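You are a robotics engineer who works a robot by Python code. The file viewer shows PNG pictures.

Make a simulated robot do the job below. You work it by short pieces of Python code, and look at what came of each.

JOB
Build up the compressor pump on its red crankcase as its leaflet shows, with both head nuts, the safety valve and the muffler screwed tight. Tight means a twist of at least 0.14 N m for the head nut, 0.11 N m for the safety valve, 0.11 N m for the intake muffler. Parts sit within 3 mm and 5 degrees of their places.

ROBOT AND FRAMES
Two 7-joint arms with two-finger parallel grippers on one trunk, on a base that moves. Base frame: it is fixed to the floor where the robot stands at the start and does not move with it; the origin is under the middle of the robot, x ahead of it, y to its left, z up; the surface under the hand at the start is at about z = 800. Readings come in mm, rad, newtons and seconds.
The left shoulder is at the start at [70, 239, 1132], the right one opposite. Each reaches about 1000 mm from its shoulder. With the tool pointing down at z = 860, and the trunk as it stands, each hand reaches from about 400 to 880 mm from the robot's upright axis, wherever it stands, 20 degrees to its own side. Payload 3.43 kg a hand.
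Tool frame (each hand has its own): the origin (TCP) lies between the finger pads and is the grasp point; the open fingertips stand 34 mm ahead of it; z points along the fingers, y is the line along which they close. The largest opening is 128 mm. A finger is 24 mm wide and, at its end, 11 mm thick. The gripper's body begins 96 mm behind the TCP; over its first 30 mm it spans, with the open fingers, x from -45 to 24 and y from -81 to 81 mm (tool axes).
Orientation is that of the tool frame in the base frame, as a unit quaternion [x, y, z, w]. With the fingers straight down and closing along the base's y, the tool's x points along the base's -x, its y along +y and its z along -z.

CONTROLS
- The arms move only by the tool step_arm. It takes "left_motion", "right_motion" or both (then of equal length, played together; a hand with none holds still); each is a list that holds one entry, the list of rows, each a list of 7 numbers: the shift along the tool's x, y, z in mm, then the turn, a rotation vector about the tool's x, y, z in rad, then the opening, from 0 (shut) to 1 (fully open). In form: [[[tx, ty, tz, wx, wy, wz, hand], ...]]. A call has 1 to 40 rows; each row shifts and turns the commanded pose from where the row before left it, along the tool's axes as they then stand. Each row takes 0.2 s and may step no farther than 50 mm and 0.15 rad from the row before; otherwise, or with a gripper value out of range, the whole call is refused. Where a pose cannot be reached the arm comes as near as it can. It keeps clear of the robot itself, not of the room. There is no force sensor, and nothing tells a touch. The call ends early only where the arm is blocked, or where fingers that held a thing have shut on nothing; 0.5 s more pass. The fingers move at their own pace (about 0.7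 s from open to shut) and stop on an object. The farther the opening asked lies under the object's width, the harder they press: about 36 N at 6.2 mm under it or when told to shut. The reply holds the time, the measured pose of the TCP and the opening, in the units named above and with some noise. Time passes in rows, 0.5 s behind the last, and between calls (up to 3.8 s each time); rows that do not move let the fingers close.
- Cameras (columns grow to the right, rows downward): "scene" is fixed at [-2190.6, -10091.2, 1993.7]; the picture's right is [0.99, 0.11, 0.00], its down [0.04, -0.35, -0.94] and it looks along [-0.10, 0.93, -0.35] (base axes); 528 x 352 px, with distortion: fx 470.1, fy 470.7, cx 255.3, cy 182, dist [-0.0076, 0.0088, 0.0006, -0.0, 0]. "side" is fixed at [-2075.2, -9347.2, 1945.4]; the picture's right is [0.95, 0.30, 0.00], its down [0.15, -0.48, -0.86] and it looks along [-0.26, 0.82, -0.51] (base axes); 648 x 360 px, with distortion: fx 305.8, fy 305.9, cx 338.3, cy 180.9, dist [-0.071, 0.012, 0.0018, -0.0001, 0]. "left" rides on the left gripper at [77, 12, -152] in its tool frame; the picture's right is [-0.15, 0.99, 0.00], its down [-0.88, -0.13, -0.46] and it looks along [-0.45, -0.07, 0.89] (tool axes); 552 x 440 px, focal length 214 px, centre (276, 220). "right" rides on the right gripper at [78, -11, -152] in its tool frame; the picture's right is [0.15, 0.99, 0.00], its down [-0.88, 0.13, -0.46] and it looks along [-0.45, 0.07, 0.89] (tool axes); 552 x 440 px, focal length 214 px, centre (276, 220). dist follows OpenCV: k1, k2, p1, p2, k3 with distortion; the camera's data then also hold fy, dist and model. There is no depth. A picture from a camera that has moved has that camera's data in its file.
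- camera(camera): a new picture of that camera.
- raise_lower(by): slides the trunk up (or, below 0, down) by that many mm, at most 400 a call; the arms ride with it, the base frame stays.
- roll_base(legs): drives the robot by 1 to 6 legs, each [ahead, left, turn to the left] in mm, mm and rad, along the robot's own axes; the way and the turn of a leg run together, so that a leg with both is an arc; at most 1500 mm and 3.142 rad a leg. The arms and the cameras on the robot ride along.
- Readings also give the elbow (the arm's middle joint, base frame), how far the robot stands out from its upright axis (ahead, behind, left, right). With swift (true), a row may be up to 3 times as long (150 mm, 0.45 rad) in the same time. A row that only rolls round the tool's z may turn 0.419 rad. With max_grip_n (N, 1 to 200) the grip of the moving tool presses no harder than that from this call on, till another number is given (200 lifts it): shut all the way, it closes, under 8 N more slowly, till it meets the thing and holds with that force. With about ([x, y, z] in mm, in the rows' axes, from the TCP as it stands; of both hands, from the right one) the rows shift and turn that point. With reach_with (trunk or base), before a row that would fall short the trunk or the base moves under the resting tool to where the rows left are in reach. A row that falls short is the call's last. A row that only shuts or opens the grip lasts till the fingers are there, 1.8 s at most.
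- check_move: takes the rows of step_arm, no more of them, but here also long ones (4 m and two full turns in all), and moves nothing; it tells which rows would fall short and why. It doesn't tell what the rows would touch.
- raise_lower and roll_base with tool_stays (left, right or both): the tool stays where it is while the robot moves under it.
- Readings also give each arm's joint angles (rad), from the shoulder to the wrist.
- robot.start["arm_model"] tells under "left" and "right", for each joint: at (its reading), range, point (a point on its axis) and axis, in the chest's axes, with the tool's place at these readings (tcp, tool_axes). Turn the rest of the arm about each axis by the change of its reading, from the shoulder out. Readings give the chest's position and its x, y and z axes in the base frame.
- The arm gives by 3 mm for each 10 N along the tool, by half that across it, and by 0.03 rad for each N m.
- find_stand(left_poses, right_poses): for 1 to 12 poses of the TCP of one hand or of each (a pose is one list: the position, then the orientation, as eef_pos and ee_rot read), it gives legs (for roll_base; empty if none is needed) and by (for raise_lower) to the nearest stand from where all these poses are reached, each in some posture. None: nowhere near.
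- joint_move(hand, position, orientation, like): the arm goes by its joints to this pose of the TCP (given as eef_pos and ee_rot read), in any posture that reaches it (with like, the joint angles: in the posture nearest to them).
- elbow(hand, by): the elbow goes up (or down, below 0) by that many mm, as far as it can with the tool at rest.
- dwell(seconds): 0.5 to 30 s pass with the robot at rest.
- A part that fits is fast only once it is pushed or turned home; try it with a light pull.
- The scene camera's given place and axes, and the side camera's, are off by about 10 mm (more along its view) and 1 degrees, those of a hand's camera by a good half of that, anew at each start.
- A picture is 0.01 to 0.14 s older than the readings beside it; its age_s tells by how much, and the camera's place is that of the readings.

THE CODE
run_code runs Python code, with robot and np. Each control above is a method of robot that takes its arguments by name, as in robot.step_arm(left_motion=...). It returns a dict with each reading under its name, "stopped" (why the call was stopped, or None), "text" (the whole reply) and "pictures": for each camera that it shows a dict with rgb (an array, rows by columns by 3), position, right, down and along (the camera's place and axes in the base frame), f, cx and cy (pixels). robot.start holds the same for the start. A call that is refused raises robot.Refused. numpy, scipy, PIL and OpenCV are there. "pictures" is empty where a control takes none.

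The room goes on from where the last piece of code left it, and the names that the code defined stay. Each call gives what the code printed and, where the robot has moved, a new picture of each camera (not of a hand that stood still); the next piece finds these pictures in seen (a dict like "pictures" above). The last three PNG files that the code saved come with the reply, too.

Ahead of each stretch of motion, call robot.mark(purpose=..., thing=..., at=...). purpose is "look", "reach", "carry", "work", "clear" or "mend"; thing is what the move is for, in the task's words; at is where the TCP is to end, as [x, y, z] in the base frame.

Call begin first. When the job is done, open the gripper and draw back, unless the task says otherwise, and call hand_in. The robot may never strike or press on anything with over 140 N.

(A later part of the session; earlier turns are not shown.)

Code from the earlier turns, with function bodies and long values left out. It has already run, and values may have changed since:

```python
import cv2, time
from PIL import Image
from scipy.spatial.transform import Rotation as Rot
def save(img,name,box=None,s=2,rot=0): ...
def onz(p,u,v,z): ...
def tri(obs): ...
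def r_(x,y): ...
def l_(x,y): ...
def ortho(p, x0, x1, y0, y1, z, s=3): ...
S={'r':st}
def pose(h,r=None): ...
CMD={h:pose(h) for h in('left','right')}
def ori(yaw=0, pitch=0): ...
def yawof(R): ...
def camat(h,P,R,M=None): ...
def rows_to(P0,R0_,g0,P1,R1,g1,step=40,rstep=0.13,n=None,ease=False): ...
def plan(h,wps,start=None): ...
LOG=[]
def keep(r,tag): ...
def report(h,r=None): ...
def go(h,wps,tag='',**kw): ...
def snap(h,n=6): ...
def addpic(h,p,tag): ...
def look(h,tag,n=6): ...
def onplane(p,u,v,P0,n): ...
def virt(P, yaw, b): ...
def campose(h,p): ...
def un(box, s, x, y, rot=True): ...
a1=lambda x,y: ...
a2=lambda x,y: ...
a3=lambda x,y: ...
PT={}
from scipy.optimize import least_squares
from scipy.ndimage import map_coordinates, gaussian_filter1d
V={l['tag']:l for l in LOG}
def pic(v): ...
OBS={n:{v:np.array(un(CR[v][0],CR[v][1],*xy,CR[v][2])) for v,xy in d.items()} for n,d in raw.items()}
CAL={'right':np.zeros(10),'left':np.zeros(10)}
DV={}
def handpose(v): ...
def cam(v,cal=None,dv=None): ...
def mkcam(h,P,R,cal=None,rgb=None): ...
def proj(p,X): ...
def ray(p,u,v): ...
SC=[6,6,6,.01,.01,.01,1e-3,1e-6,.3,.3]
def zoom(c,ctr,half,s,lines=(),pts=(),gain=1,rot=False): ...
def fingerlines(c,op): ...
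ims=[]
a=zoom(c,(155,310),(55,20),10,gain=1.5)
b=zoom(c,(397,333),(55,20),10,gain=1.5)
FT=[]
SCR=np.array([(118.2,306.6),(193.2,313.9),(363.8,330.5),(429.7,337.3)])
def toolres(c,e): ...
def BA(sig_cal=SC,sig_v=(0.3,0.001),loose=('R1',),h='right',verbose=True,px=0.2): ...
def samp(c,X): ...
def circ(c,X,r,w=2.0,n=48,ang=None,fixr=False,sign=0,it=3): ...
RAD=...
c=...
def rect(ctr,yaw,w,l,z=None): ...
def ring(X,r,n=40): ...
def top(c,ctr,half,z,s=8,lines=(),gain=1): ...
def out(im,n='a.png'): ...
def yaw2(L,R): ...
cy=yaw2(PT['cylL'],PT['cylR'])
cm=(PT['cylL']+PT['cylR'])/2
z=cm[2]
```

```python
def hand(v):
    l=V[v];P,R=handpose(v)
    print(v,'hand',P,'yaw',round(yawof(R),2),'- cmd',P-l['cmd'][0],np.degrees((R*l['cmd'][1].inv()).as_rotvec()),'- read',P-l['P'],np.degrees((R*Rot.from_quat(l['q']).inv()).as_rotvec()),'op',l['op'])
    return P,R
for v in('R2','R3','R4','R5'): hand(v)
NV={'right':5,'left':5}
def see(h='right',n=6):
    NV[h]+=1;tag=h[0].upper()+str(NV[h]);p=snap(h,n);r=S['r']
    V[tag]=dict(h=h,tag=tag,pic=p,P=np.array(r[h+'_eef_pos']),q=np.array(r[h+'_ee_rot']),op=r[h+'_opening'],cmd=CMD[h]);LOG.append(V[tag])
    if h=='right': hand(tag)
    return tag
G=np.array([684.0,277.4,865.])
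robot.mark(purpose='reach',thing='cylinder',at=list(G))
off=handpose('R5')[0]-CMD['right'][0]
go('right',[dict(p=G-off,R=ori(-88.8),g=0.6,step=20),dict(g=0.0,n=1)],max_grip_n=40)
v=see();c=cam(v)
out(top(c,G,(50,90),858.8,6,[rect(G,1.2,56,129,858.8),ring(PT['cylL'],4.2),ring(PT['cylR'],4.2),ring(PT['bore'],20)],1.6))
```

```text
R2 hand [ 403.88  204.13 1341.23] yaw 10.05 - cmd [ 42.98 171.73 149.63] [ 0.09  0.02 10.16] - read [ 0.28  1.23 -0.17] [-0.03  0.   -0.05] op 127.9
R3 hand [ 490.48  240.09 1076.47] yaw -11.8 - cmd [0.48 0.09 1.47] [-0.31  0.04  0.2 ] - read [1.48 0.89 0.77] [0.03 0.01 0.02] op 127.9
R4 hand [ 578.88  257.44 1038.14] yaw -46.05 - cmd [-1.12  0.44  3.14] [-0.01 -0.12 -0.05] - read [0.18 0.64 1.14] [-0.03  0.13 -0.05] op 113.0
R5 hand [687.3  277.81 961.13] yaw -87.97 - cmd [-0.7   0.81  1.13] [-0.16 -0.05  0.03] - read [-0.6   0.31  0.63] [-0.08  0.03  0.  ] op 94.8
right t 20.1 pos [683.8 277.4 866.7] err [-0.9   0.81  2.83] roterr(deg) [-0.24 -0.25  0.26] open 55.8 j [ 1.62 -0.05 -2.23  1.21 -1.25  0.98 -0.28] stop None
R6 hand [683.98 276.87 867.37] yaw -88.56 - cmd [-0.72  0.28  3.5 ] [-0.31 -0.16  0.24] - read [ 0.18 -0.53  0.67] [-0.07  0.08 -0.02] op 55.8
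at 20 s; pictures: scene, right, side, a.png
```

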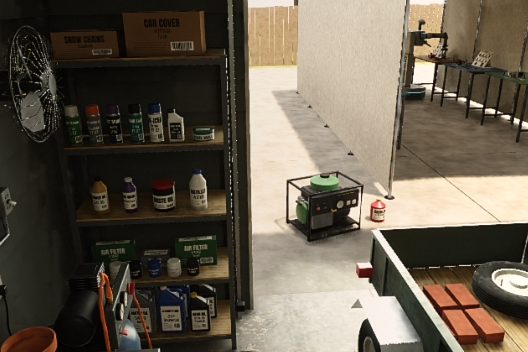

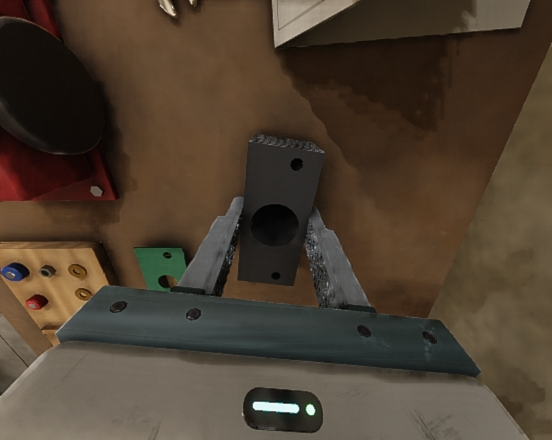

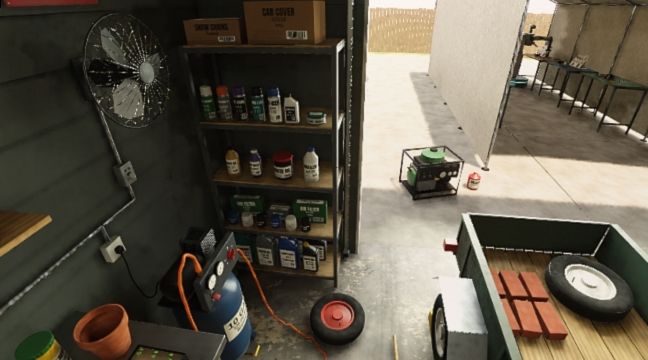

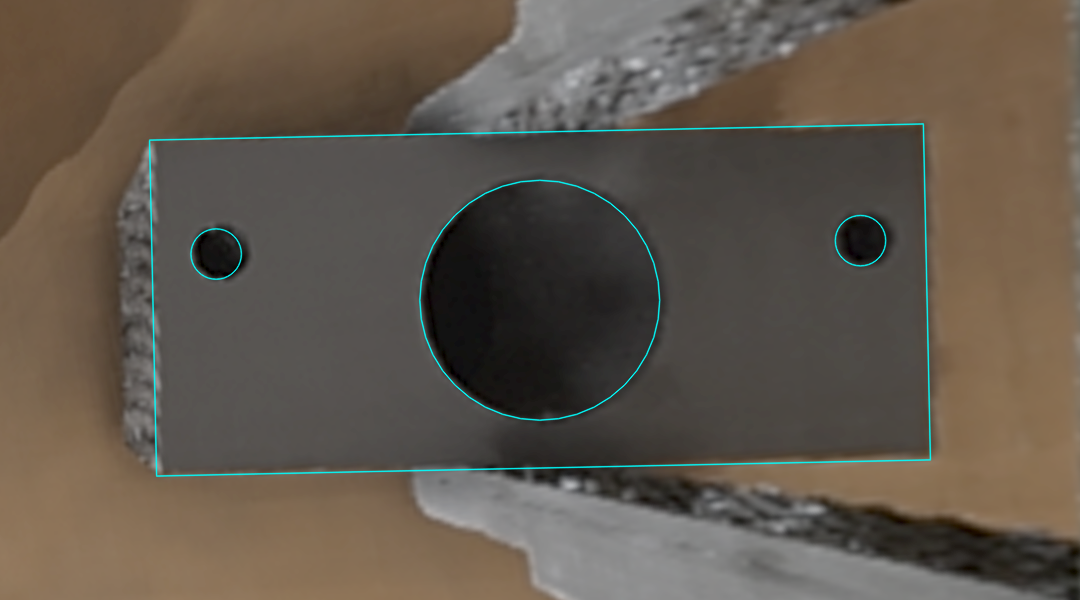

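```python
def auto(v,names,tol=1.6):
    c=cam(v);res=[]
    for n in names:
        uv=proj(c,PT[n])[0]
        if not(12<uv[0]<540 and 12<uv[1]<315): continue
        X,rr,e,ok=circ(c,PT[n],RAD[n]);good=e<.42 and ok>.85 and abs(rr-RAD[n])<.8 and np.linalg.norm(X-PT[n])<tol
        if good: OBS.setdefault(n,{})[v]=proj(c,X)[0]
        print('  ',n,(X-PT[n])[:2],rr,e,ok,'OK' if good else '-')
auto('R6',['wash1','wash2','blue','gaskL','boltBR','cylL','cylR','bore'])
def intool(v,X): P,R=handpose(v);return R.inv().apply(np.array(X)-P)
HELD={n:intool('R6',onz(cam('R6'),*OBS[n].pop('R6'),858.8)) for n in('cylL','cylR','bore')};print(HELD)
robot.mark(purpose='carry',thing='cylinder',at=[451,336,945])
go('right',[dict(p=[682,277,910],step=25),dict(p=[640,295,1010],R=ori(-86)),dict(p=[580,320,1055],R=ori(-83)),dict(p=[525,340,1065],R=ori(-80),step=30)])
v=see();vl=see('left');c=cam(v)
out(zoom(c,(240,170),(130,130),4,[ring(PT['piston'],17.8),ring(PT['studR'],3.5)]+[ring(c['P']+c['R'].apply(HELD[n]),RAD[n]) for n in HELD],gain=1.3))
```

```text
wash1 [-0.01 -1.33] 11.14 0.34 0.94 -
   wash2 [ 0.23 -0.52] 10.5 0.19 0.77 -
   gaskL [-0.06 -0.84] 4.57 0.19 1.0 OK
   boltBR [-0.15 -0.72] 5.6 0.2 1.0 OK
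   cylL [ 0.26 -0.81] 4.59 0.1 1.0 OK
   cylR [ 0.17 -0.78] 4.54 0.1 1.0 OK
   bore [ 0.24 -0.82] 20.44 0.11 0.98 OK
{'cylL': array([53.53,  9.25,  8.29]), 'cylR': array([-53.85,   8.71,   8.89]), 'bore': array([-0.2 ,  0.19,  8.57])}
right t 22.5 pos [ 523.4  340.9 1066.5] err [-1.6  0.9  1.5] roterr(deg) [-0.4  -0.12 -0.02] open 55.8 j [ 2.02 -0.12 -2.03  1.64 -1.11  1.09 -0.04] stop None
R7 hand [ 523.72  340.69 1067.04] yaw -80.11 - cmd [-1.28  0.69  2.04] [-0.36 -0.15 -0.11] - read [ 0.32 -0.21  0.54] [ 0.03 -0.03 -0.09] op 55.8
at 22 s; pictures: scene, right, side, a.png
```

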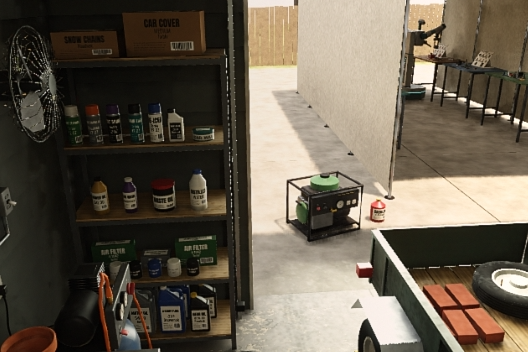

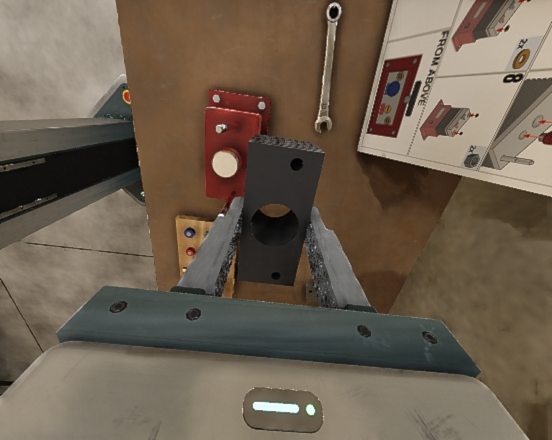

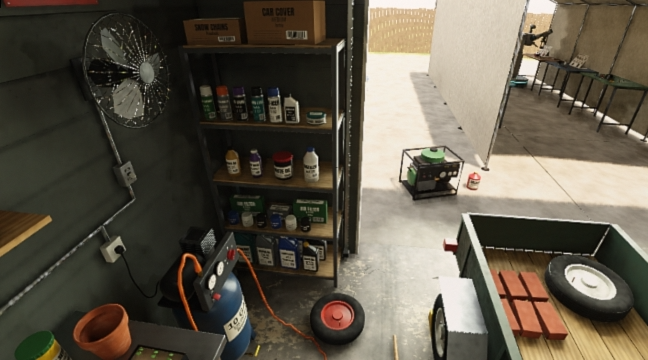

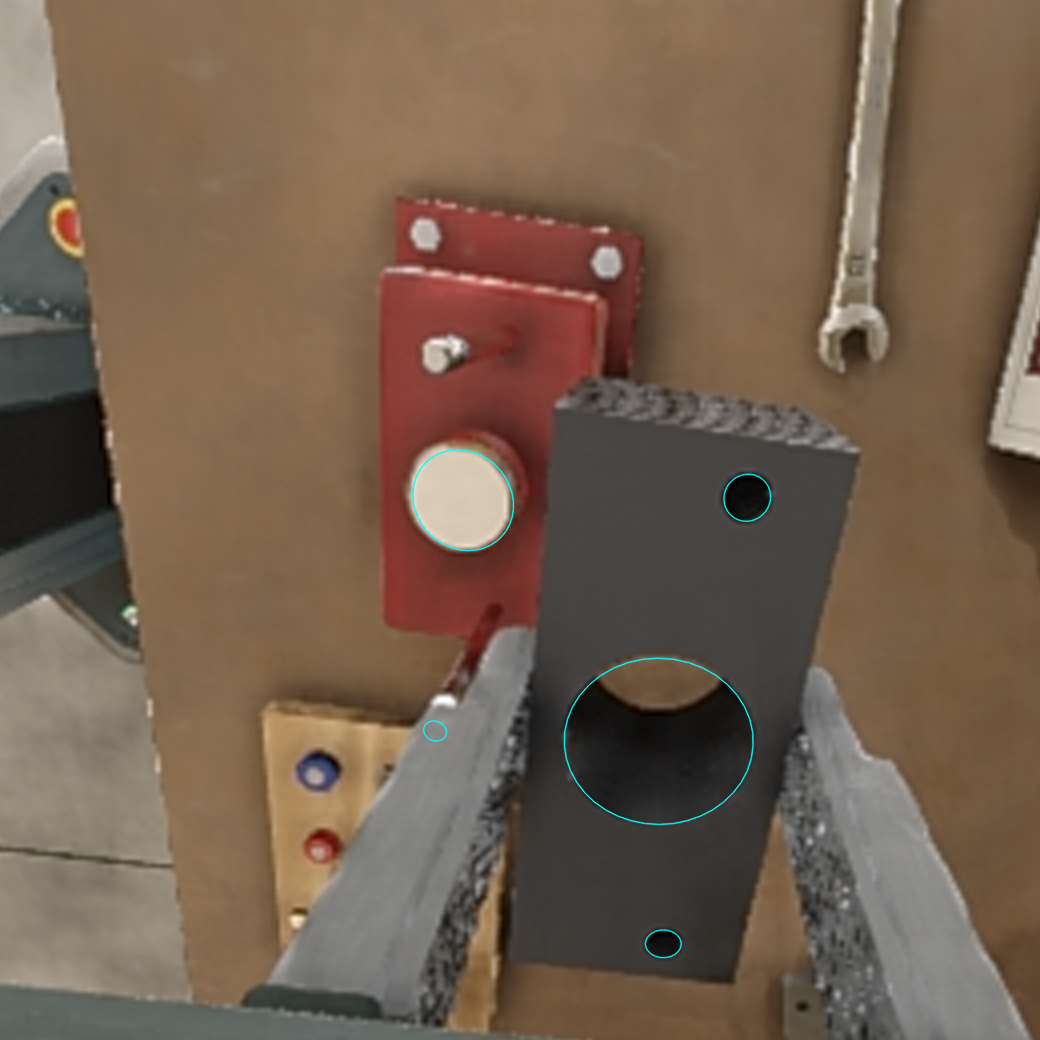

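```python
box=zoom.box
PT['boltFL']=onz(c,*un(box,4,425,235,False),810.7);PT['boltBL']=onz(c,*un(box,4,606,263,False),810.7);RAD.update(boltFL=5.6,boltBL=5.6)
auto('R7',['boltFL','boltBL','piston','blue']);auto('R5',['boltBL']);auto('R2',['boltFL']);auto('R1',['boltFL'])
BA(verbose=2)
PT['studL']=onz(cam('R7'),*un(box,4,436,358,False),983.4);print(PT['studL'])
def studl(X,r=3.5):
    return [ring(X,2.5),ring(X-[0,0,4],r),ring([X[0],X[1],881],r)]
ims=[]
for n,vs in(('studL',['R1','R2','R3','R7']),('studR',['R1','R2','R3','R4'])):
    ims.append(np.hstack([zoom(cam(v),proj(cam(v),PT[n]-[0,0,8])[0],14,12,pts=[PT[n]]) for v in vs]))
    print([np.round(proj(cam(v),PT[n]-[0,0,8])[0])-14 for v in vs])
out(np.vstack(ims))
out(zoom(cam('L6'),(140,150),(130,150),4),'b.png');print(zoom.box)
out(zoom(cam('L6'),(150,185),(35,45),12,rot=True),'c.png');print(zoom.box)
```

```text
boltFL [-0.08  0.38] 5.68 0.15 1.0 OK
   boltBL [0.17 0.42] 5.79 0.19 1.0 OK
   piston [-1.42 -0.03] 17.72 0.11 0.9 OK
   blue [-1.27 -0.59] 4.84 0.11 1.0 OK
   boltFL [0.66 0.98] 5.33 0.31 1.0 OK
   boltFL [1.16 1.18] 5.61 0.25 1.0 -
cost 37.4 n 136 dt [ 7.47  0.71 -0.24] +- [0.5  0.2  0.95] drot [ 0.55 -0.38  0.3 ] +- [0.1  0.08 0.08] f,k1,c [-0.0, -0.0, -0.039, 0.1056] [0.001, 0.0, 0.258, 0.2739]
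tool [ 1.07  2.17  1.61 -0.47  0.67  0.01] [-0.2  0.3  0.1 -1.1  0.5  0.2 -1.7  0.4  0.  -0.2 -0.5  0.3 -0.   0.1 -0.8  0.7 -0.1 -0.4  0.3 -0.1  0.2  0.6 -0.2  0.  -0.5  0.7  0. ]
R1 rms 0.05 [1.01 1.08 0.01] [ 0.01 -0.    0.  ] []
R2 rms 0.15 [ 0.11 -0.12  0.06] [-0.05 -0.06 -0.01] []
R3 rms 0.1 [-0.5   0.24 -0.03] [0.02 0.08 0.03] []
R4 rms 0.11 [ 0.09  0.02 -0.28] [ 0.03 -0.    0.06] []
R5 rms 0.08 [ 0.01 -0.36  0.41] [-0.06  0.02 -0.04] []
R6 rms 0.05 [-0.12  0.25 -0.09] [ 0.01 -0.   -0.03] []
R7 rms 0.12 [ 0.41 -0.03 -0.06] [ 0.01 -0.05  0.01] []
piston [450.39 336.42 911.7 ] [0.42 0.37 1.07] 3
bore [683.8  277.6  859.24] [0.35 0.4  1.14] 5
cylR [693.76 224.15 859.39] [0.36 0.44 1.14] 5
cylL [691.47 331.66 859.28] [0.39 0.41 1.22] 4
wash1 [463.01 154.9  816.84] [0.43 0.44 1.06] 5
wash2 [461.39 115.66 816.72] [0.46 0.47 1.09] 5
blue [393.16 144.5  825.77] [0.49 0.49 1.06] 6
red [401.64  95.38 824.39] [0.53 0.55 1.13] 4
nut1 [430.1  150.77 822.16] [0.49 0.52 1.12] 3
nut2 [425.88  32.09 823.32] [0.56 0.78 1.43] 3
gaskL [570.35 194.77 815.02] [0.34 0.4  1.03] 5
gaskR [588.99  88.64 815.16] [0.46 0.55 1.19] 3
gaskB [568.6  153.19 814.94] [0.48 0.46 1.38] 4
plateN [711.57  55.84 809.25] [0.52 0.64 1.3 ] 5
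plateF [811.13  96.72 808.97] [0.67 0.71 1.43] 5
plateB [752.63  63.29 809.24] [0.57 0.68 1.35] 5
plateS [776.63  73.2  809.16] [0.6  0.69 1.38] 5
boltFR [427.42 248.51 811.48] [0.45 0.45 1.27] 4
boltBR [501.92 261.55 811.36] [0.41 0.38 0.98] 5
studR [468.02 284.82 984.09] [0.37 0.31 1.04] 3
boltFL [398.25 411.19 811.42] [0.66 0.57 1.9 ] 2
[448.56 390.31 983.4 ]
[array([432., 223.]), array([326., 181.]), array([392., 134.]), array([206., 115.])]
[array([378., 225.]), array([284., 175.]), array([297., 157.]), array([206.,  75.])]
(10, 0, 270, 300)
(115, 140, 185, 230)
at 22 s; pictures: a.png, b.png, c.png
```

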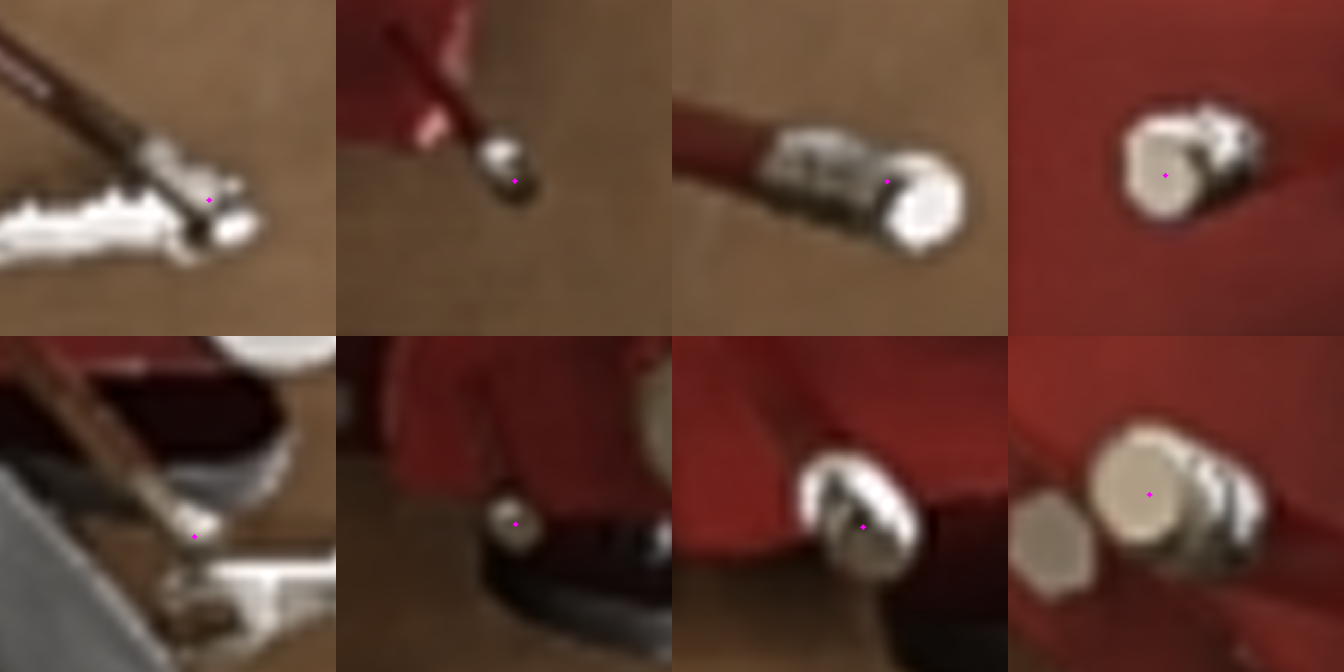

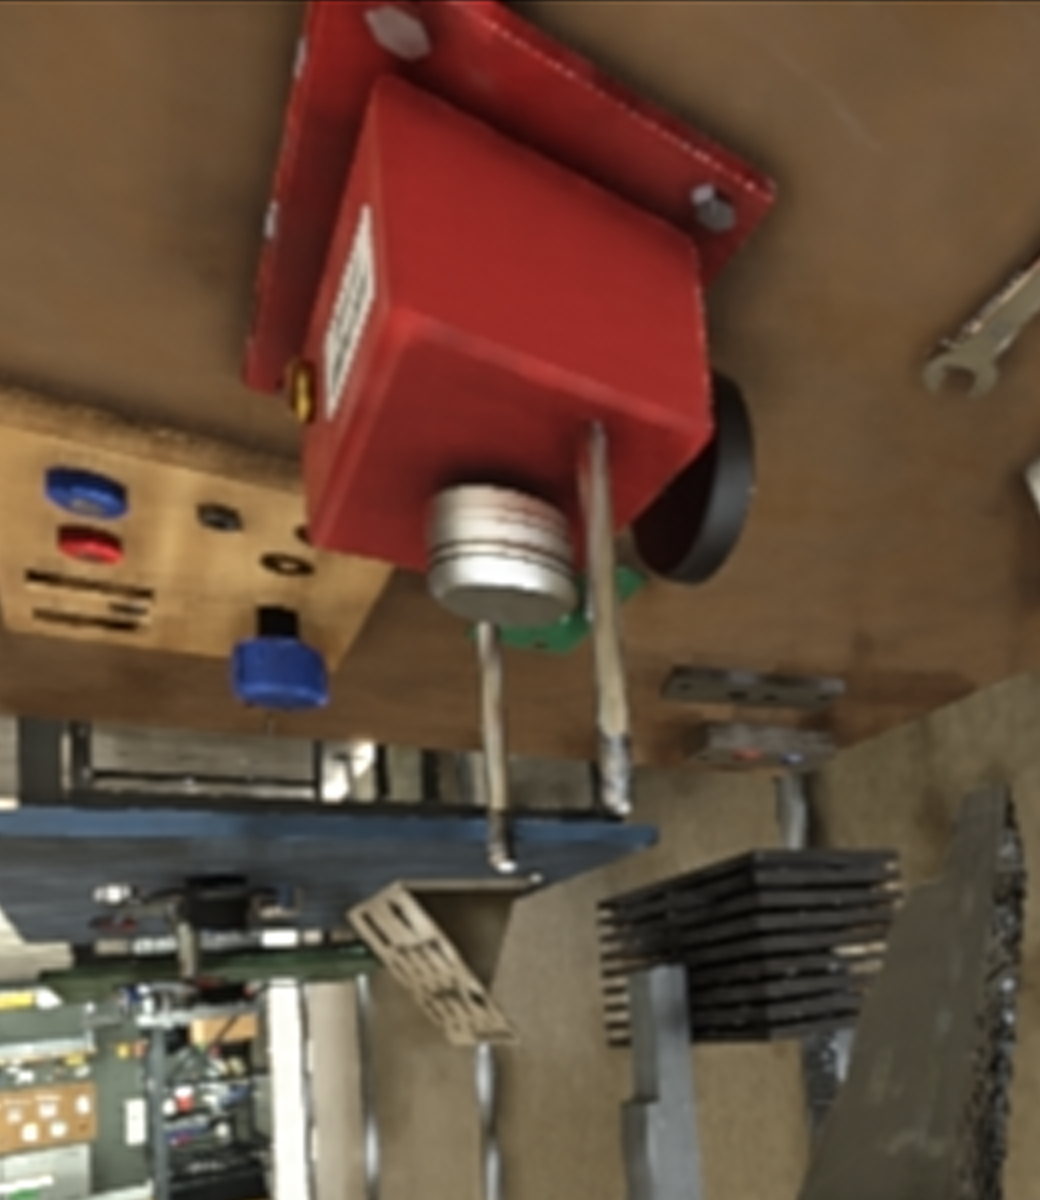

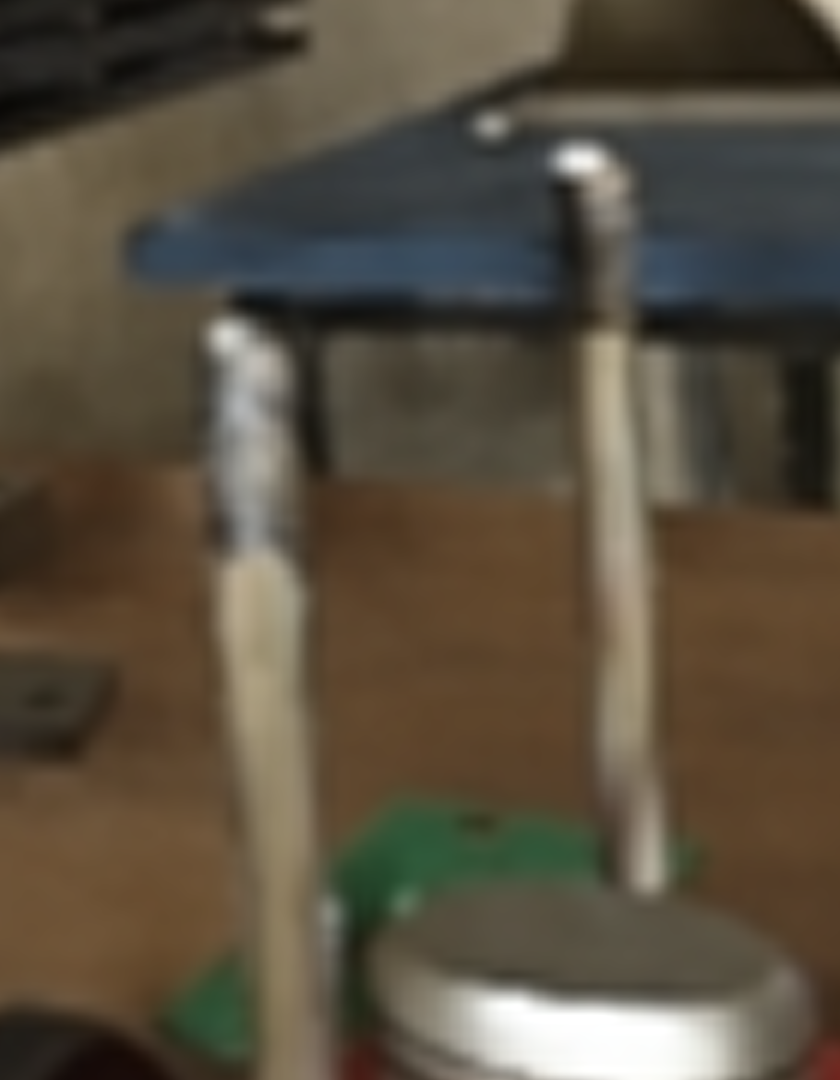

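```python
U=lambda box,s,x,y:np.array(un(box,s,x,y,False))
OBS['studL']=dict(R1=U((432,223),12,232,225),R2=U((326,181),12,183,187),R3=U((392,134),12,252,209),R7=U((206,115),12,155,176))
OBS['studR']=dict(R2=U((284,175),12,181,192),R3=U((297,157),12,194,208),R4=U((206,75),12,127,151))
c=cam('R5');X=circ(c,PT['boltBL'],5.6);print(X);OBS['boltBL']['R5']=proj(c,X[0])[0]
BA(verbose=1)
for n in('studL','studR','piston','boltFL','boltFR','boltBL','boltBR'): print(n,PT[n])
print('yaw studs',yaw2(PT['studL'],PT['studR']),np.linalg.norm(PT['studL']-PT['studR']),'bolts',yaw2(PT['boltFL'],PT['boltFR']),yaw2(PT['boltBL'],PT['boltBR']))
print('mid',(PT['studL']+PT['studR'])/2,'boltmid',sum(PT[n] for n in('boltFL','boltFR','boltBL','boltBR'))/4)
b1=(10,0);b2=(115,140,185,230)
LO=[(PT['boltFL'],U(b1,4,399,34)),(PT['boltBL'],U(b1,4,717,213)),(PT['blue'],U(b1,4,84,502)),(PT['nut1'],U(b1,4,219,521)),(PT['wash2'],U(b1,4,287,565)),(PT['studL'],un(b2,12,243,326)),(PT['studR'],un(b2,12,587,153)),(PT['piston'],un(b2,12,586,940)),(PT['gaskR'],un(b2,12,476,822))]
def fitleft(v,LO):
    def f(x):
        c=CAL['left'].copy();c[:3]=x[:3]*6;c[3:6]=x[3:]*.01
        return np.concatenate([(proj(cam(v,c),np.array([a for a,b in LO]))-np.array([b for a,b in LO])).ravel()/.3,x])
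    s=least_squares(f,np.zeros(6));CAL['left'][:3]=s.x[:3]*6;CAL['left'][3:6]=s.x[3:]*.01;print(s.x,(s.fun[:-6]*.3).round(1))
fitleft('L6',LO)
def onvert(c,u,v,X):
    o,d=ray(c,u,v);t=((X[:2]-o[:2])@d[:2])/(d[:2]@d[:2]);return o+d*t
c=cam('L6');print('stud foot',onvert(c,*U(b1,4,594,428),PT['studL']),'thread start',onvert(c,*un(b2,12,260,550),PT['studL']))
```

```text
(array([472.64, 424.39, 810.7 ]), 5.7, 0.2, 1.0)
cost 41.7 n 142 dt [ 7.71  0.63 -0.25] +- [0.48 0.19 0.94] drot [ 0.5  -0.36  0.29] +- [0.09 0.08 0.08] f,k1,c [-0.0, -0.0, -0.0258, 0.0907] [0.001, 0.0, 0.2436, 0.2702]
tool [ 1.14  2.34  1.71 -0.45  0.76  0.01] [-0.2  0.3  0.1 -1.1  0.4  0.3 -1.8  0.4  0.  -0.2 -0.5  0.3 -0.   0.1 -0.8  0.7 -0.2 -0.4  0.3 -0.1  0.3  0.6 -0.3  0.  -0.4  0.8  0. ]
R1 rms 0.05 [ 1.05  1.16 -0.23] [-0.01 -0.01  0.03] []
R2 rms 0.15 [ 0.27 -0.11  0.14] [-0.05 -0.04 -0.04] []
R3 rms 0.1 [-0.76  0.29 -0.14] [0.   0.04 0.06] []
R4 rms 0.11 [ 0.12 -0.01 -0.23] [0.05 0.01 0.07] []
R5 rms 0.07 [ 0.02 -0.32  0.44] [-0.06  0.02 -0.04] []
R6 rms 0.05 [-0.12  0.22 -0.08] [ 0.01 -0.   -0.03] []
R7 rms 0.08 [ 0.46 -0.08 -0.11] [ 0.02 -0.04  0.01] []
studL [449.7  390.87 988.83]
studR [468.1  284.78 988.48]
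piston [450.36 336.36 911.61]
boltFL [398.63 411.05 812.5 ]
boltFR [427.59 248.49 811.75]
boltBL [472.83 424.28 810.85]
boltBR [502.06 261.55 811.6 ]
yaw studs 9.83978401489648 107.66992359125331 bolts 10.103122230905413 10.184138690258834
mid [458.9  337.82 988.66] boltmid [450.28 336.34 811.67]
[ 0.14  0.27  1.94 -0.34  0.9  -1.01] [ 0.5 -0.1 -0.5 -0.6  0.5  0.5  0.4  0.7 -0.3 -0.4  0.   0.4 -0.9  0.1  0.5 -0.1 -0.6 -0.6]
stud foot [450.44 391.32 875.69] thread start [449.66 390.84 967.13]
at 22 s; pictures: none, as the robot has not moved
```

```python
print(seen['right']['position'],V['R7']['pic']['position'],robot.camera(camera='right')['pictures']['right']['position'],seen['right']['age_s'])
CC=np.array([450.2,336.35,0]);CY=10.0
def cc(x,y,z): return CC+Rot.from_euler('z',CY,degrees=True).apply([x,y,z])
print(cc(8.9,53.75,988.7),cc(8.9,-53.75,988.7))
OFF=[np.zeros(3),Rot.identity()]
def sync(v):
    P,R=handpose(v);OFF[0]=P-V[v]['cmd'][0];OFF[1]=R*V[v]['cmd'][1].inv()
def W(p=None,R=None,**k):
    if p is not None: k['p']=np.array(p,float)-OFF[0]
    if R is not None: k['R']=OFF[1].inv()*R
    return k
def fitpose(hl,hr,z):
    # hand pose that sets held hole centres hl,hr (tool frame) level at height z over the studs
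    R=ori(CY-90)
    for i in range(3):
        d=R.apply(hl-hr);t=cc(0,1,0)-cc(0,0,0);ax=np.cross(d/np.linalg.norm(d),t);R=Rot.from_rotvec(ax)*R
    return cc(8.9,0,z)-R.apply((hl+hr)/2),R
def holeerr(v,hl,hr,depth):
    P,R=handpose(v);ax=np.cross(hl-hr,[0,1,0]);ax/=np.linalg.norm(ax)
    print('holes vs studs',[P+R.apply(h+ax*depth)-cc(8.9,s*53.75,988.7) for h,s in((hl,1),(hr,-1))],'tilt',np.degrees(R.apply(ax)[:2]))
sync('R7')
P,R=fitpose(HELD['cylL'],HELD['cylR'],988.7+60+5);print(P,yawof(R))
go('right',[W(P+[8,0,2],R,step=25),W(P,R,n=1)])
v=see();vl=see('left');holeerr(v,HELD['cylL'],HELD['cylR'],60)
def boxlines(ctr,yaw,w,l,z0,z1):
    a=rect(ctr,yaw,w,l,z0);b=rect(ctr,yaw,w,l,z1);return [a,b]+[[a[i],b[i]] for i in range(4)]
zt=handpose(v)[0][2]-8.6
out(zoom(cam(vl),(150,225),(60,60),8,boxlines(CC,CY,56,129,zt-60,zt),rot=True,gain=1.3))
```

```text
[ 499.1  416.6 1218.5] [ 499.1  416.6 1218.5] [ 499.1  416.6 1218.5] 0.033
[449.63 390.83 988.7 ] [468.3  284.96 988.7 ]
[ 450.09  336.5  1062.29] -79.7126301508988
right t 23.8 pos [ 451.4  336.1 1061.7] err [0.03 0.29 1.45] roterr(deg) [-0.37 -0.12 -0.01] open 55.8 j [ 2.07 -0.16 -2.    1.81 -1.14  1.01  0.16] stop None
R8 hand [ 450.62  335.9  1062.22] yaw -79.65 - cmd [-0.75  0.09  1.97] [-0.29 -0.09 -0.05] - read [-0.78 -0.2   0.52] [ 0.08  0.03 -0.04] op 55.8
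holes vs studs [array([ 0.41, -0.58,  4.99]), array([ 0.5 , -0.44,  4.85])] tilt [-0.06  0.07]
at 24 s; pictures: scene, right, side, a.png
```

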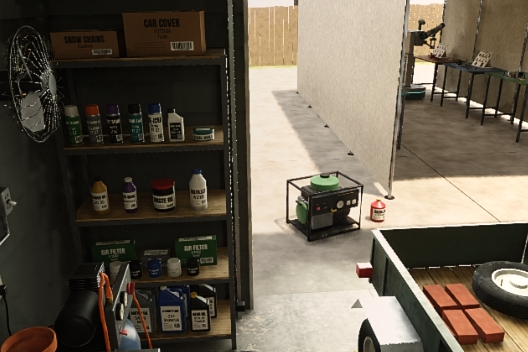

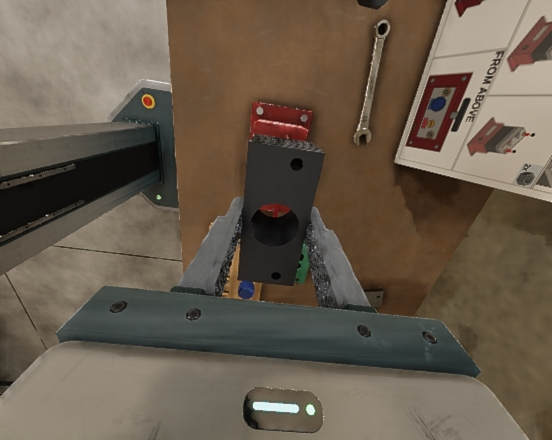

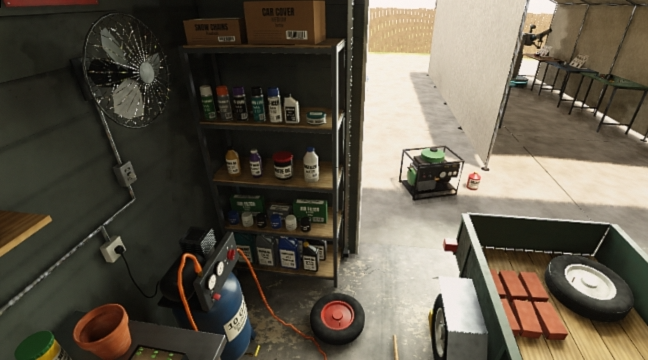

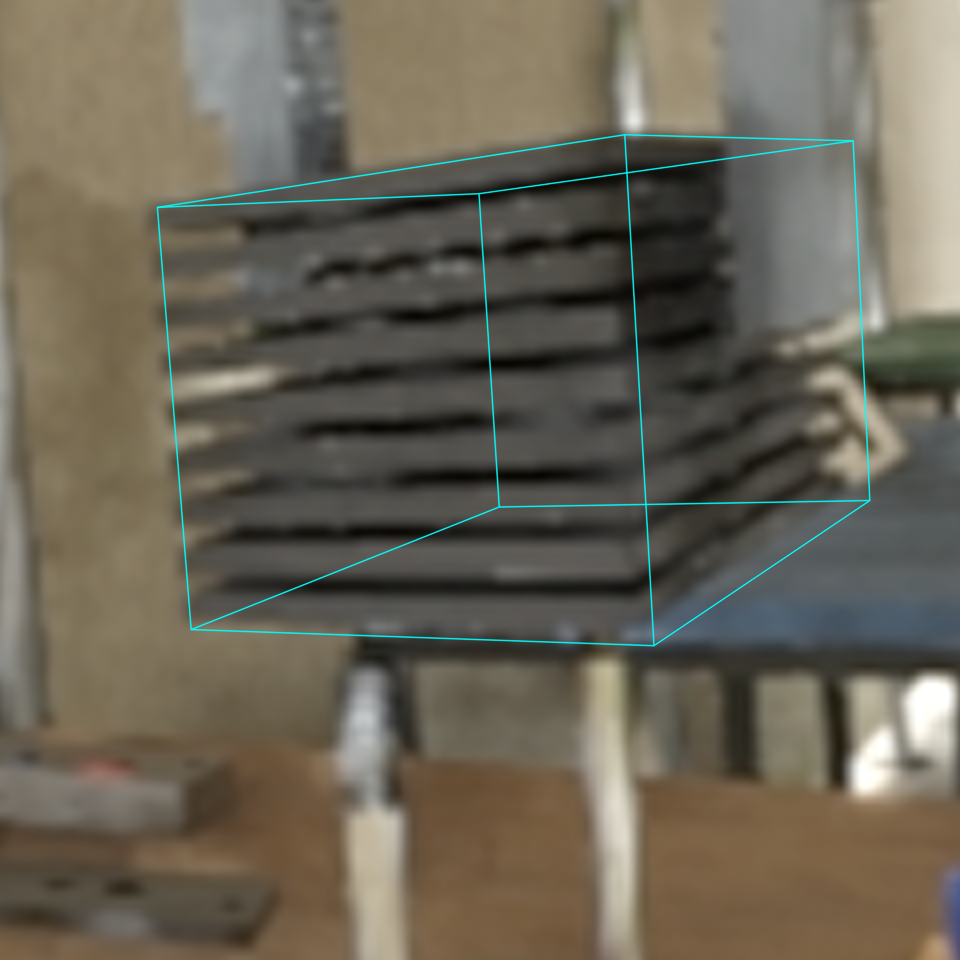

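```python
auto('R8',['boltFL','boltBL'])
sync('R8')
go('right',[W(P-[0,0,13],R,n=3)])
v=see();vl=see('left');holeerr(v,HELD['cylL'],HELD['cylR'],60)
def heldcheck(v,names):
    c=cam(v)
    for n in names:
        X=c['P']+c['R'].apply(HELD[n]);Y=circ(c,X,RAD[n]);print('  slip',n,(Y[0]-X)[:2],Y[1:])
heldcheck(v,HELD)
zt=handpose(v)[0][2]-8.6
out(zoom(cam(vl),(150,225),(60,60),8,boxlines(CC,CY,56,129,zt-60,zt),rot=True,gain=1.3))
```

```text
boltFL [-1.32  0.23] 5.66 0.18 1.0 OK
   boltBL [-0.91 -0.06] 5.55 0.2 1.0 OK
right t 24.9 pos [ 450.4  338.  1049.1] err [-0.44  1.59  1.78] roterr(deg) [-0.3  -0.06  0.13] open 55.8 j [ 2.05 -0.17 -2.02  1.81 -1.16  0.99  0.17] stop None
R9 hand [ 450.62  336.63 1048.55] yaw -79.57 - cmd [-0.22  0.22  1.23] [-0.3  -0.09  0.1 ] - read [ 0.22 -1.37 -0.55] [ 0.   -0.04 -0.03] op 55.8
holes vs studs [array([ 0.41,  0.07, -8.75]), array([ 0.66,  0.23, -8.73])] tilt [ 0.01 -0.01]
  slip cylL [-0.02  0.38] (4.65, 0.09, 1.0)
  slip cylR [ 0.39 -0.31] (4.66, 0.1, 1.0)
  slip bore [-0.12  0.17] (20.52, 0.19, 0.96)
at 25 s; pictures: scene, right, side, a.png
```

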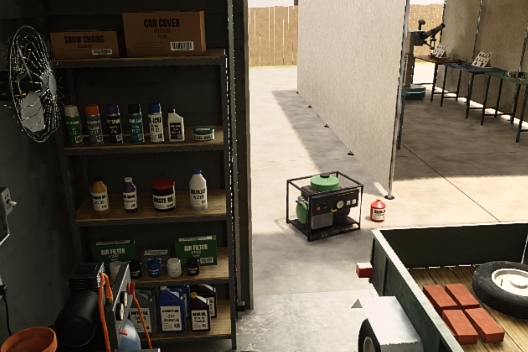

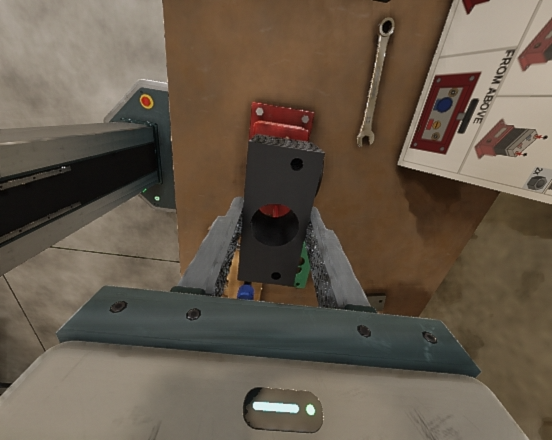

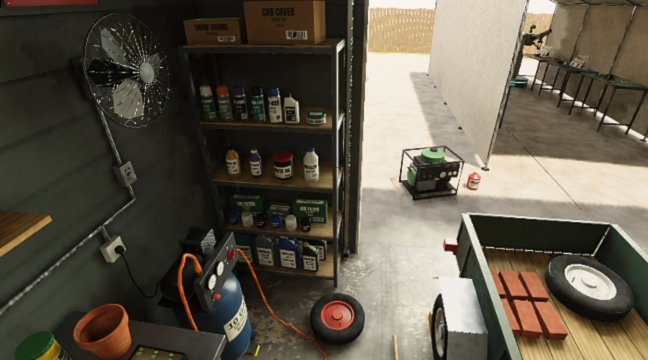

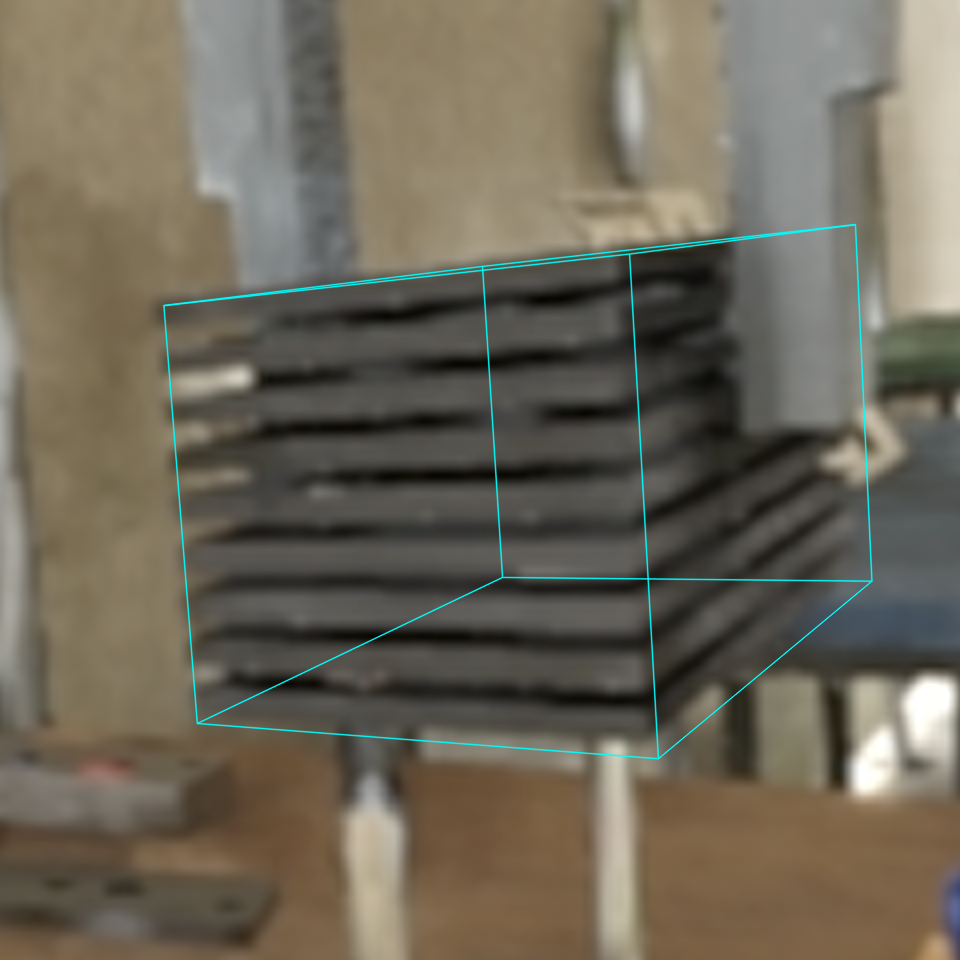

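```python
def at(z,P_=None): P_=P if P_ is None else P_;return np.array([P_[0],P_[1],z])
r=go('right',[W(at(985),step=16),W(at(971),step=7)])
if r['right_eef_pos'][2]<973 and not r['stopped']:
    r=go('right',[W(at(949),step=11),W(at(942),step=3.5)])
v=see();vl=see('left');holeerr(v,HELD['cylL'],HELD['cylR'],60);heldcheck(v,['bore'])
zt=handpose(v)[0][2]-8.6
out(zoom(cam(vl),(140,160),(70,70),7,boxlines(CC,CY,56,129,zt-58,zt),rot=True,gain=1.3))
out(top(cam(v),CC,(50,90),988.7,6,[ring(cc(8.9,53.75,988.7),3.5),ring(cc(8.9,-53.75,988.7),3.5)],1.3),'b.png')
```

```text
right t 26.7 pos [449.2 336.2 970.5] err [-1.64 -0.21  1.47] roterr(deg) [-0.39  0.01  0.05] open 55.8 j [ 1.91 -0.21 -2.1   1.79 -1.32  0.94  0.25] stop None
right t 27.9 pos [450.  335.5 941.3] err [-0.84 -0.91  1.27] roterr(deg) [-0.29 -0.22  0.13] open 55.8 j [ 1.82 -0.21 -2.1   1.78 -1.42  0.96  0.29] stop None
R10 hand [448.61 336.92 942.97] yaw -79.6 - cmd [-2.23  0.51  2.94] [-0.3  -0.14  0.07] - read [-1.39  1.42  1.67] [-0.01  0.08 -0.06] op 55.8
holes vs studs [array([  -1.51,    0.35, -114.33]), array([  -1.32,    0.5 , -114.29])] tilt [ 0.06 -0.01]
  slip bore [-0.11  0.18] (20.52, 0.12, 0.98)
at 28 s; pictures: scene, right, side, a.png, b.png
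```

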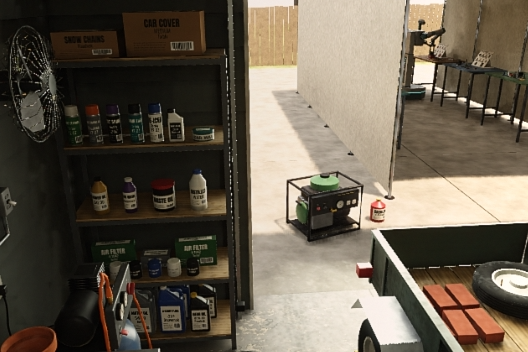

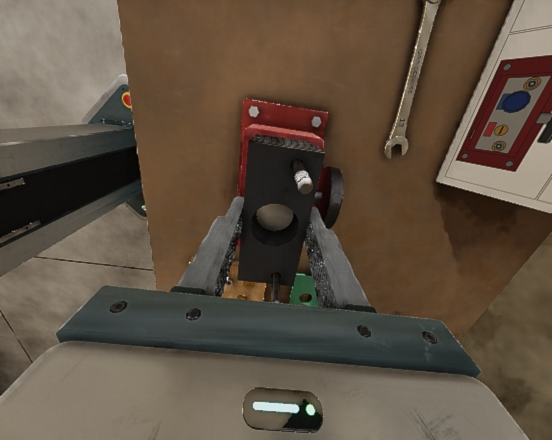

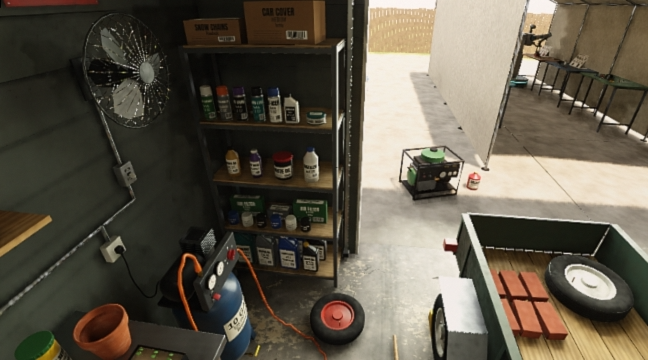

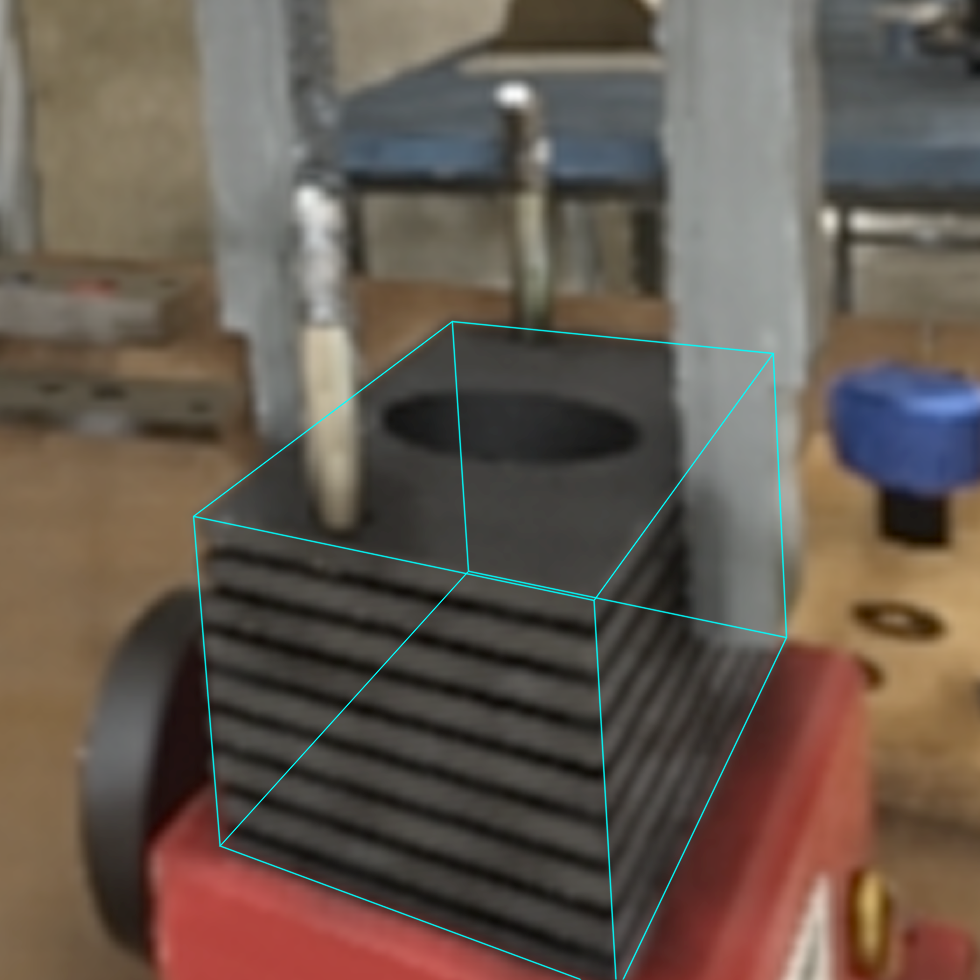

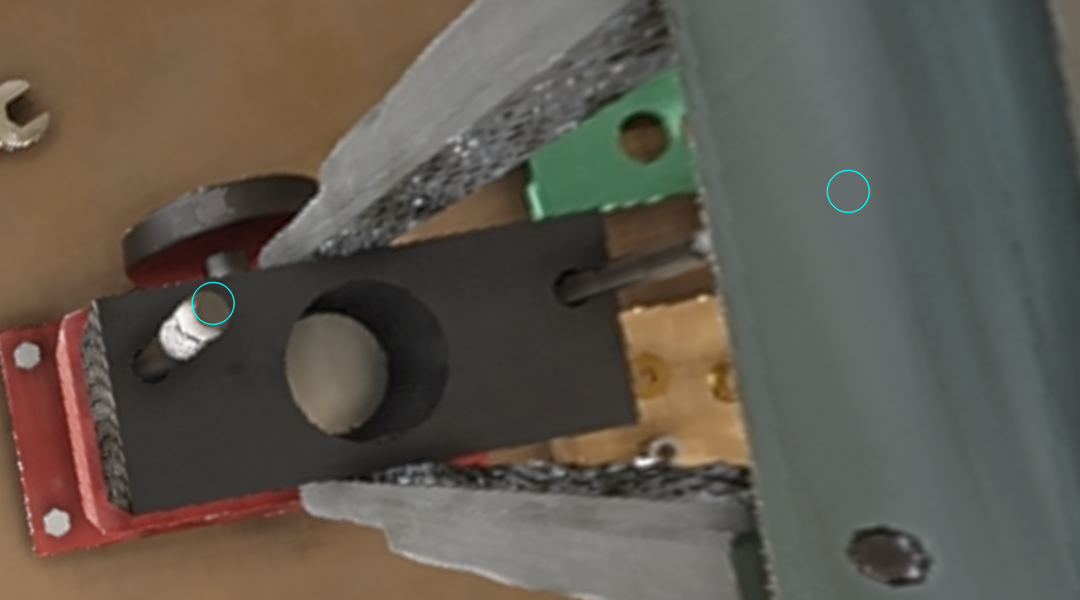

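```python
auto('R9',['boltFL','boltBL']);auto('R10',['boltFL','boltBL'])
OBS['studL']['R10']=proj(cam('R10'),[CC[0]+50-307/6,CC[1]+90-211/6,988.7])[0]
robot.mark(purpose='work',thing='cylinder',at=list(at(941)))
r=go('right',[W(at(938),n=2)])
v=see();heldcheck(v,['bore'])
```

```text
boltFL [-0.28 -0.33] 5.64 0.15 1.0 OK
   boltBL [ 0.15 -0.55] 5.56 0.19 1.0 OK
   boltFL [-1.52  0.24] 5.66 0.2 1.0 OK
   boltBL [-1.14  0.27] 5.62 0.11 1.0 OK
right t 28.4 pos [449.9 335.6 941.3] err [-0.94 -0.81  5.27] roterr(deg) [-0.13 -0.21  0.13] open 55.8 j [ 1.82 -0.21 -2.1   1.77 -1.42  0.97  0.29] stop None
R11 hand [448.52 337.02 943.01] yaw -79.6 - cmd [-2.31  0.61  6.98] [-0.26 -0.11  0.06] - read [-1.38  1.42  1.71] [-0.14  0.09 -0.06] op 55.8
  slip bore [-0.13  0.15] (20.58, 0.18, 0.94)
at 28 s; pictures: scene, side
```

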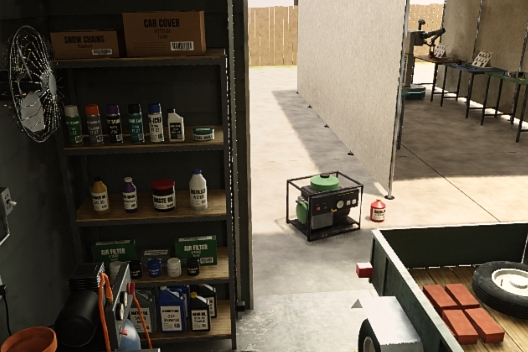

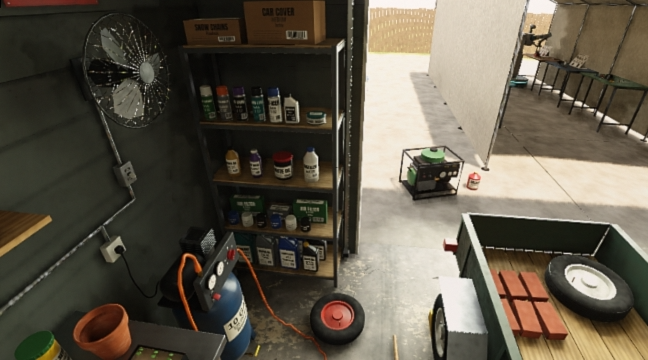

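```python
def handpose(v):
    l=V[v];P,R=campose(l['h'],l['pic'])
    if l['h']=='left': return P,R
    R2=Rot.from_quat(l['q']);return (P+l['P'])/2,R*Rot.from_rotvec(.3*(R.inv()*R2).as_rotvec())
for l in V.values(): l.pop('hp',None)
robot.mark(purpose='clear',thing='cylinder',at=list(at(1035)))
go('right',[W(at(942),g=0.62,n=1),dict(n=1),W(at(1035)+[6,-4,0],step=32)])
v1=see();vl=see('left')
pyaw=yaw2(PT['plateN'],PT['plateF'])+360;pc=(PT['plateN']+PT['plateF'])/2-8.9*np.array([np.cos(np.radians(pyaw)),np.sin(np.radians(pyaw)),0]);print(pyaw,pc)
robot.mark(purpose='reach',thing='valve plate',at=[pc[0],pc[1],837])
go('right',[W([560,250,1030],ori(-48),rstep=.14),W([720,110,945],ori(8),rstep=.14),W([pc[0],pc[1],890],ori(pyaw-90),step=30)])
v2=see()
auto(v1,['boltFL','boltBL','gaskB','gaskL','gaskR','plateN','plateF','plateB','plateS','blue'],2.5)
auto(v2,['plateN','plateF','plateB','plateS'],2.5)
out(top(cam(v1),CC,(50,90),988.7,6,[ring(cc(8.9,53.75,988.7),3.5),ring(cc(8.9,-53.75,988.7),3.5),rect(CC,CY,56,129,934)],1.3),'a.png')
out(top(cam(v2),(790,30),(110,110),809,4,[rect(pc,pyaw,56,129)],1.3),'b.png')
```

```text
right t 30.1 pos [ 456.6  333.  1034.1] err [-0.24  0.59  1.07] roterr(deg) [-0.3  -0.06  0.13] open 79.7 j [ 1.95 -0.14 -1.97  1.81 -1.27  1.07  0.21] stop None
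R12 hand [ 455.54  333.17 1033.94] yaw -79.55 - cmd [-1.3   0.76  0.91] [-0.33 -0.07  0.12] - read [-1.06  0.17 -0.16] [-0.02 -0.01 -0.01] op 79.7
112.363440086048 [764.75  68.36 809.84]
right t 33.4 pos [763.7  69.4 889.7] err [-1.8   1.12  1.67] roterr(deg) [ 0.02  0.09 -0.15] open 79.7 j [ 1.58  0.42 -2.03  1.35 -1.46  1.12 -2.45] stop None
R13 hand [764.77  69.48 889.82] yaw 22.11 - cmd [-0.73  1.2   1.79] [ 0.   0.  -0.3] - read [1.07 0.08 0.12] [-0.02 -0.09 -0.15] op 79.7
   boltFL [-0.85 -0.31] 5.67 0.19 1.0 OK
   boltBL [-0.58 -0.19] 5.61 0.2 1.0 OK
   gaskB [-0.82 -1.02] 11.9 0.2 1.0 OK
   gaskL [-0.38  0.36] 4.06 0.19 0.85 -
   gaskR [-0.53 -0.67] 4.53 0.19 1.0 OK
   plateN [-0.57 -2.13] 4.52 0.19 0.81 -
   plateF [-1.6   0.16] 4.42 0.32 0.6 -
   plateB [ 1.04 -1.53] 7.32 0.43 0.4 -
   plateS [-0.17  1.41] 5.77 0.22 0.71 -
   blue [ 0.93 -0.37] 4.81 0.33 0.75 -
   plateN [ 0.83 -0.07] 4.41 0.09 1.0 OK
   plateF [ 0.4  -0.15] 4.38 0.1 1.0 OK
   plateB [ 0.82 -0.21] 8.28 0.09 1.0 OK
   plateS [ 0.64 -0.31] 6.22 0.1 1.0 OK
at 33 s; pictures: scene, right, side, a.png, b.png
```

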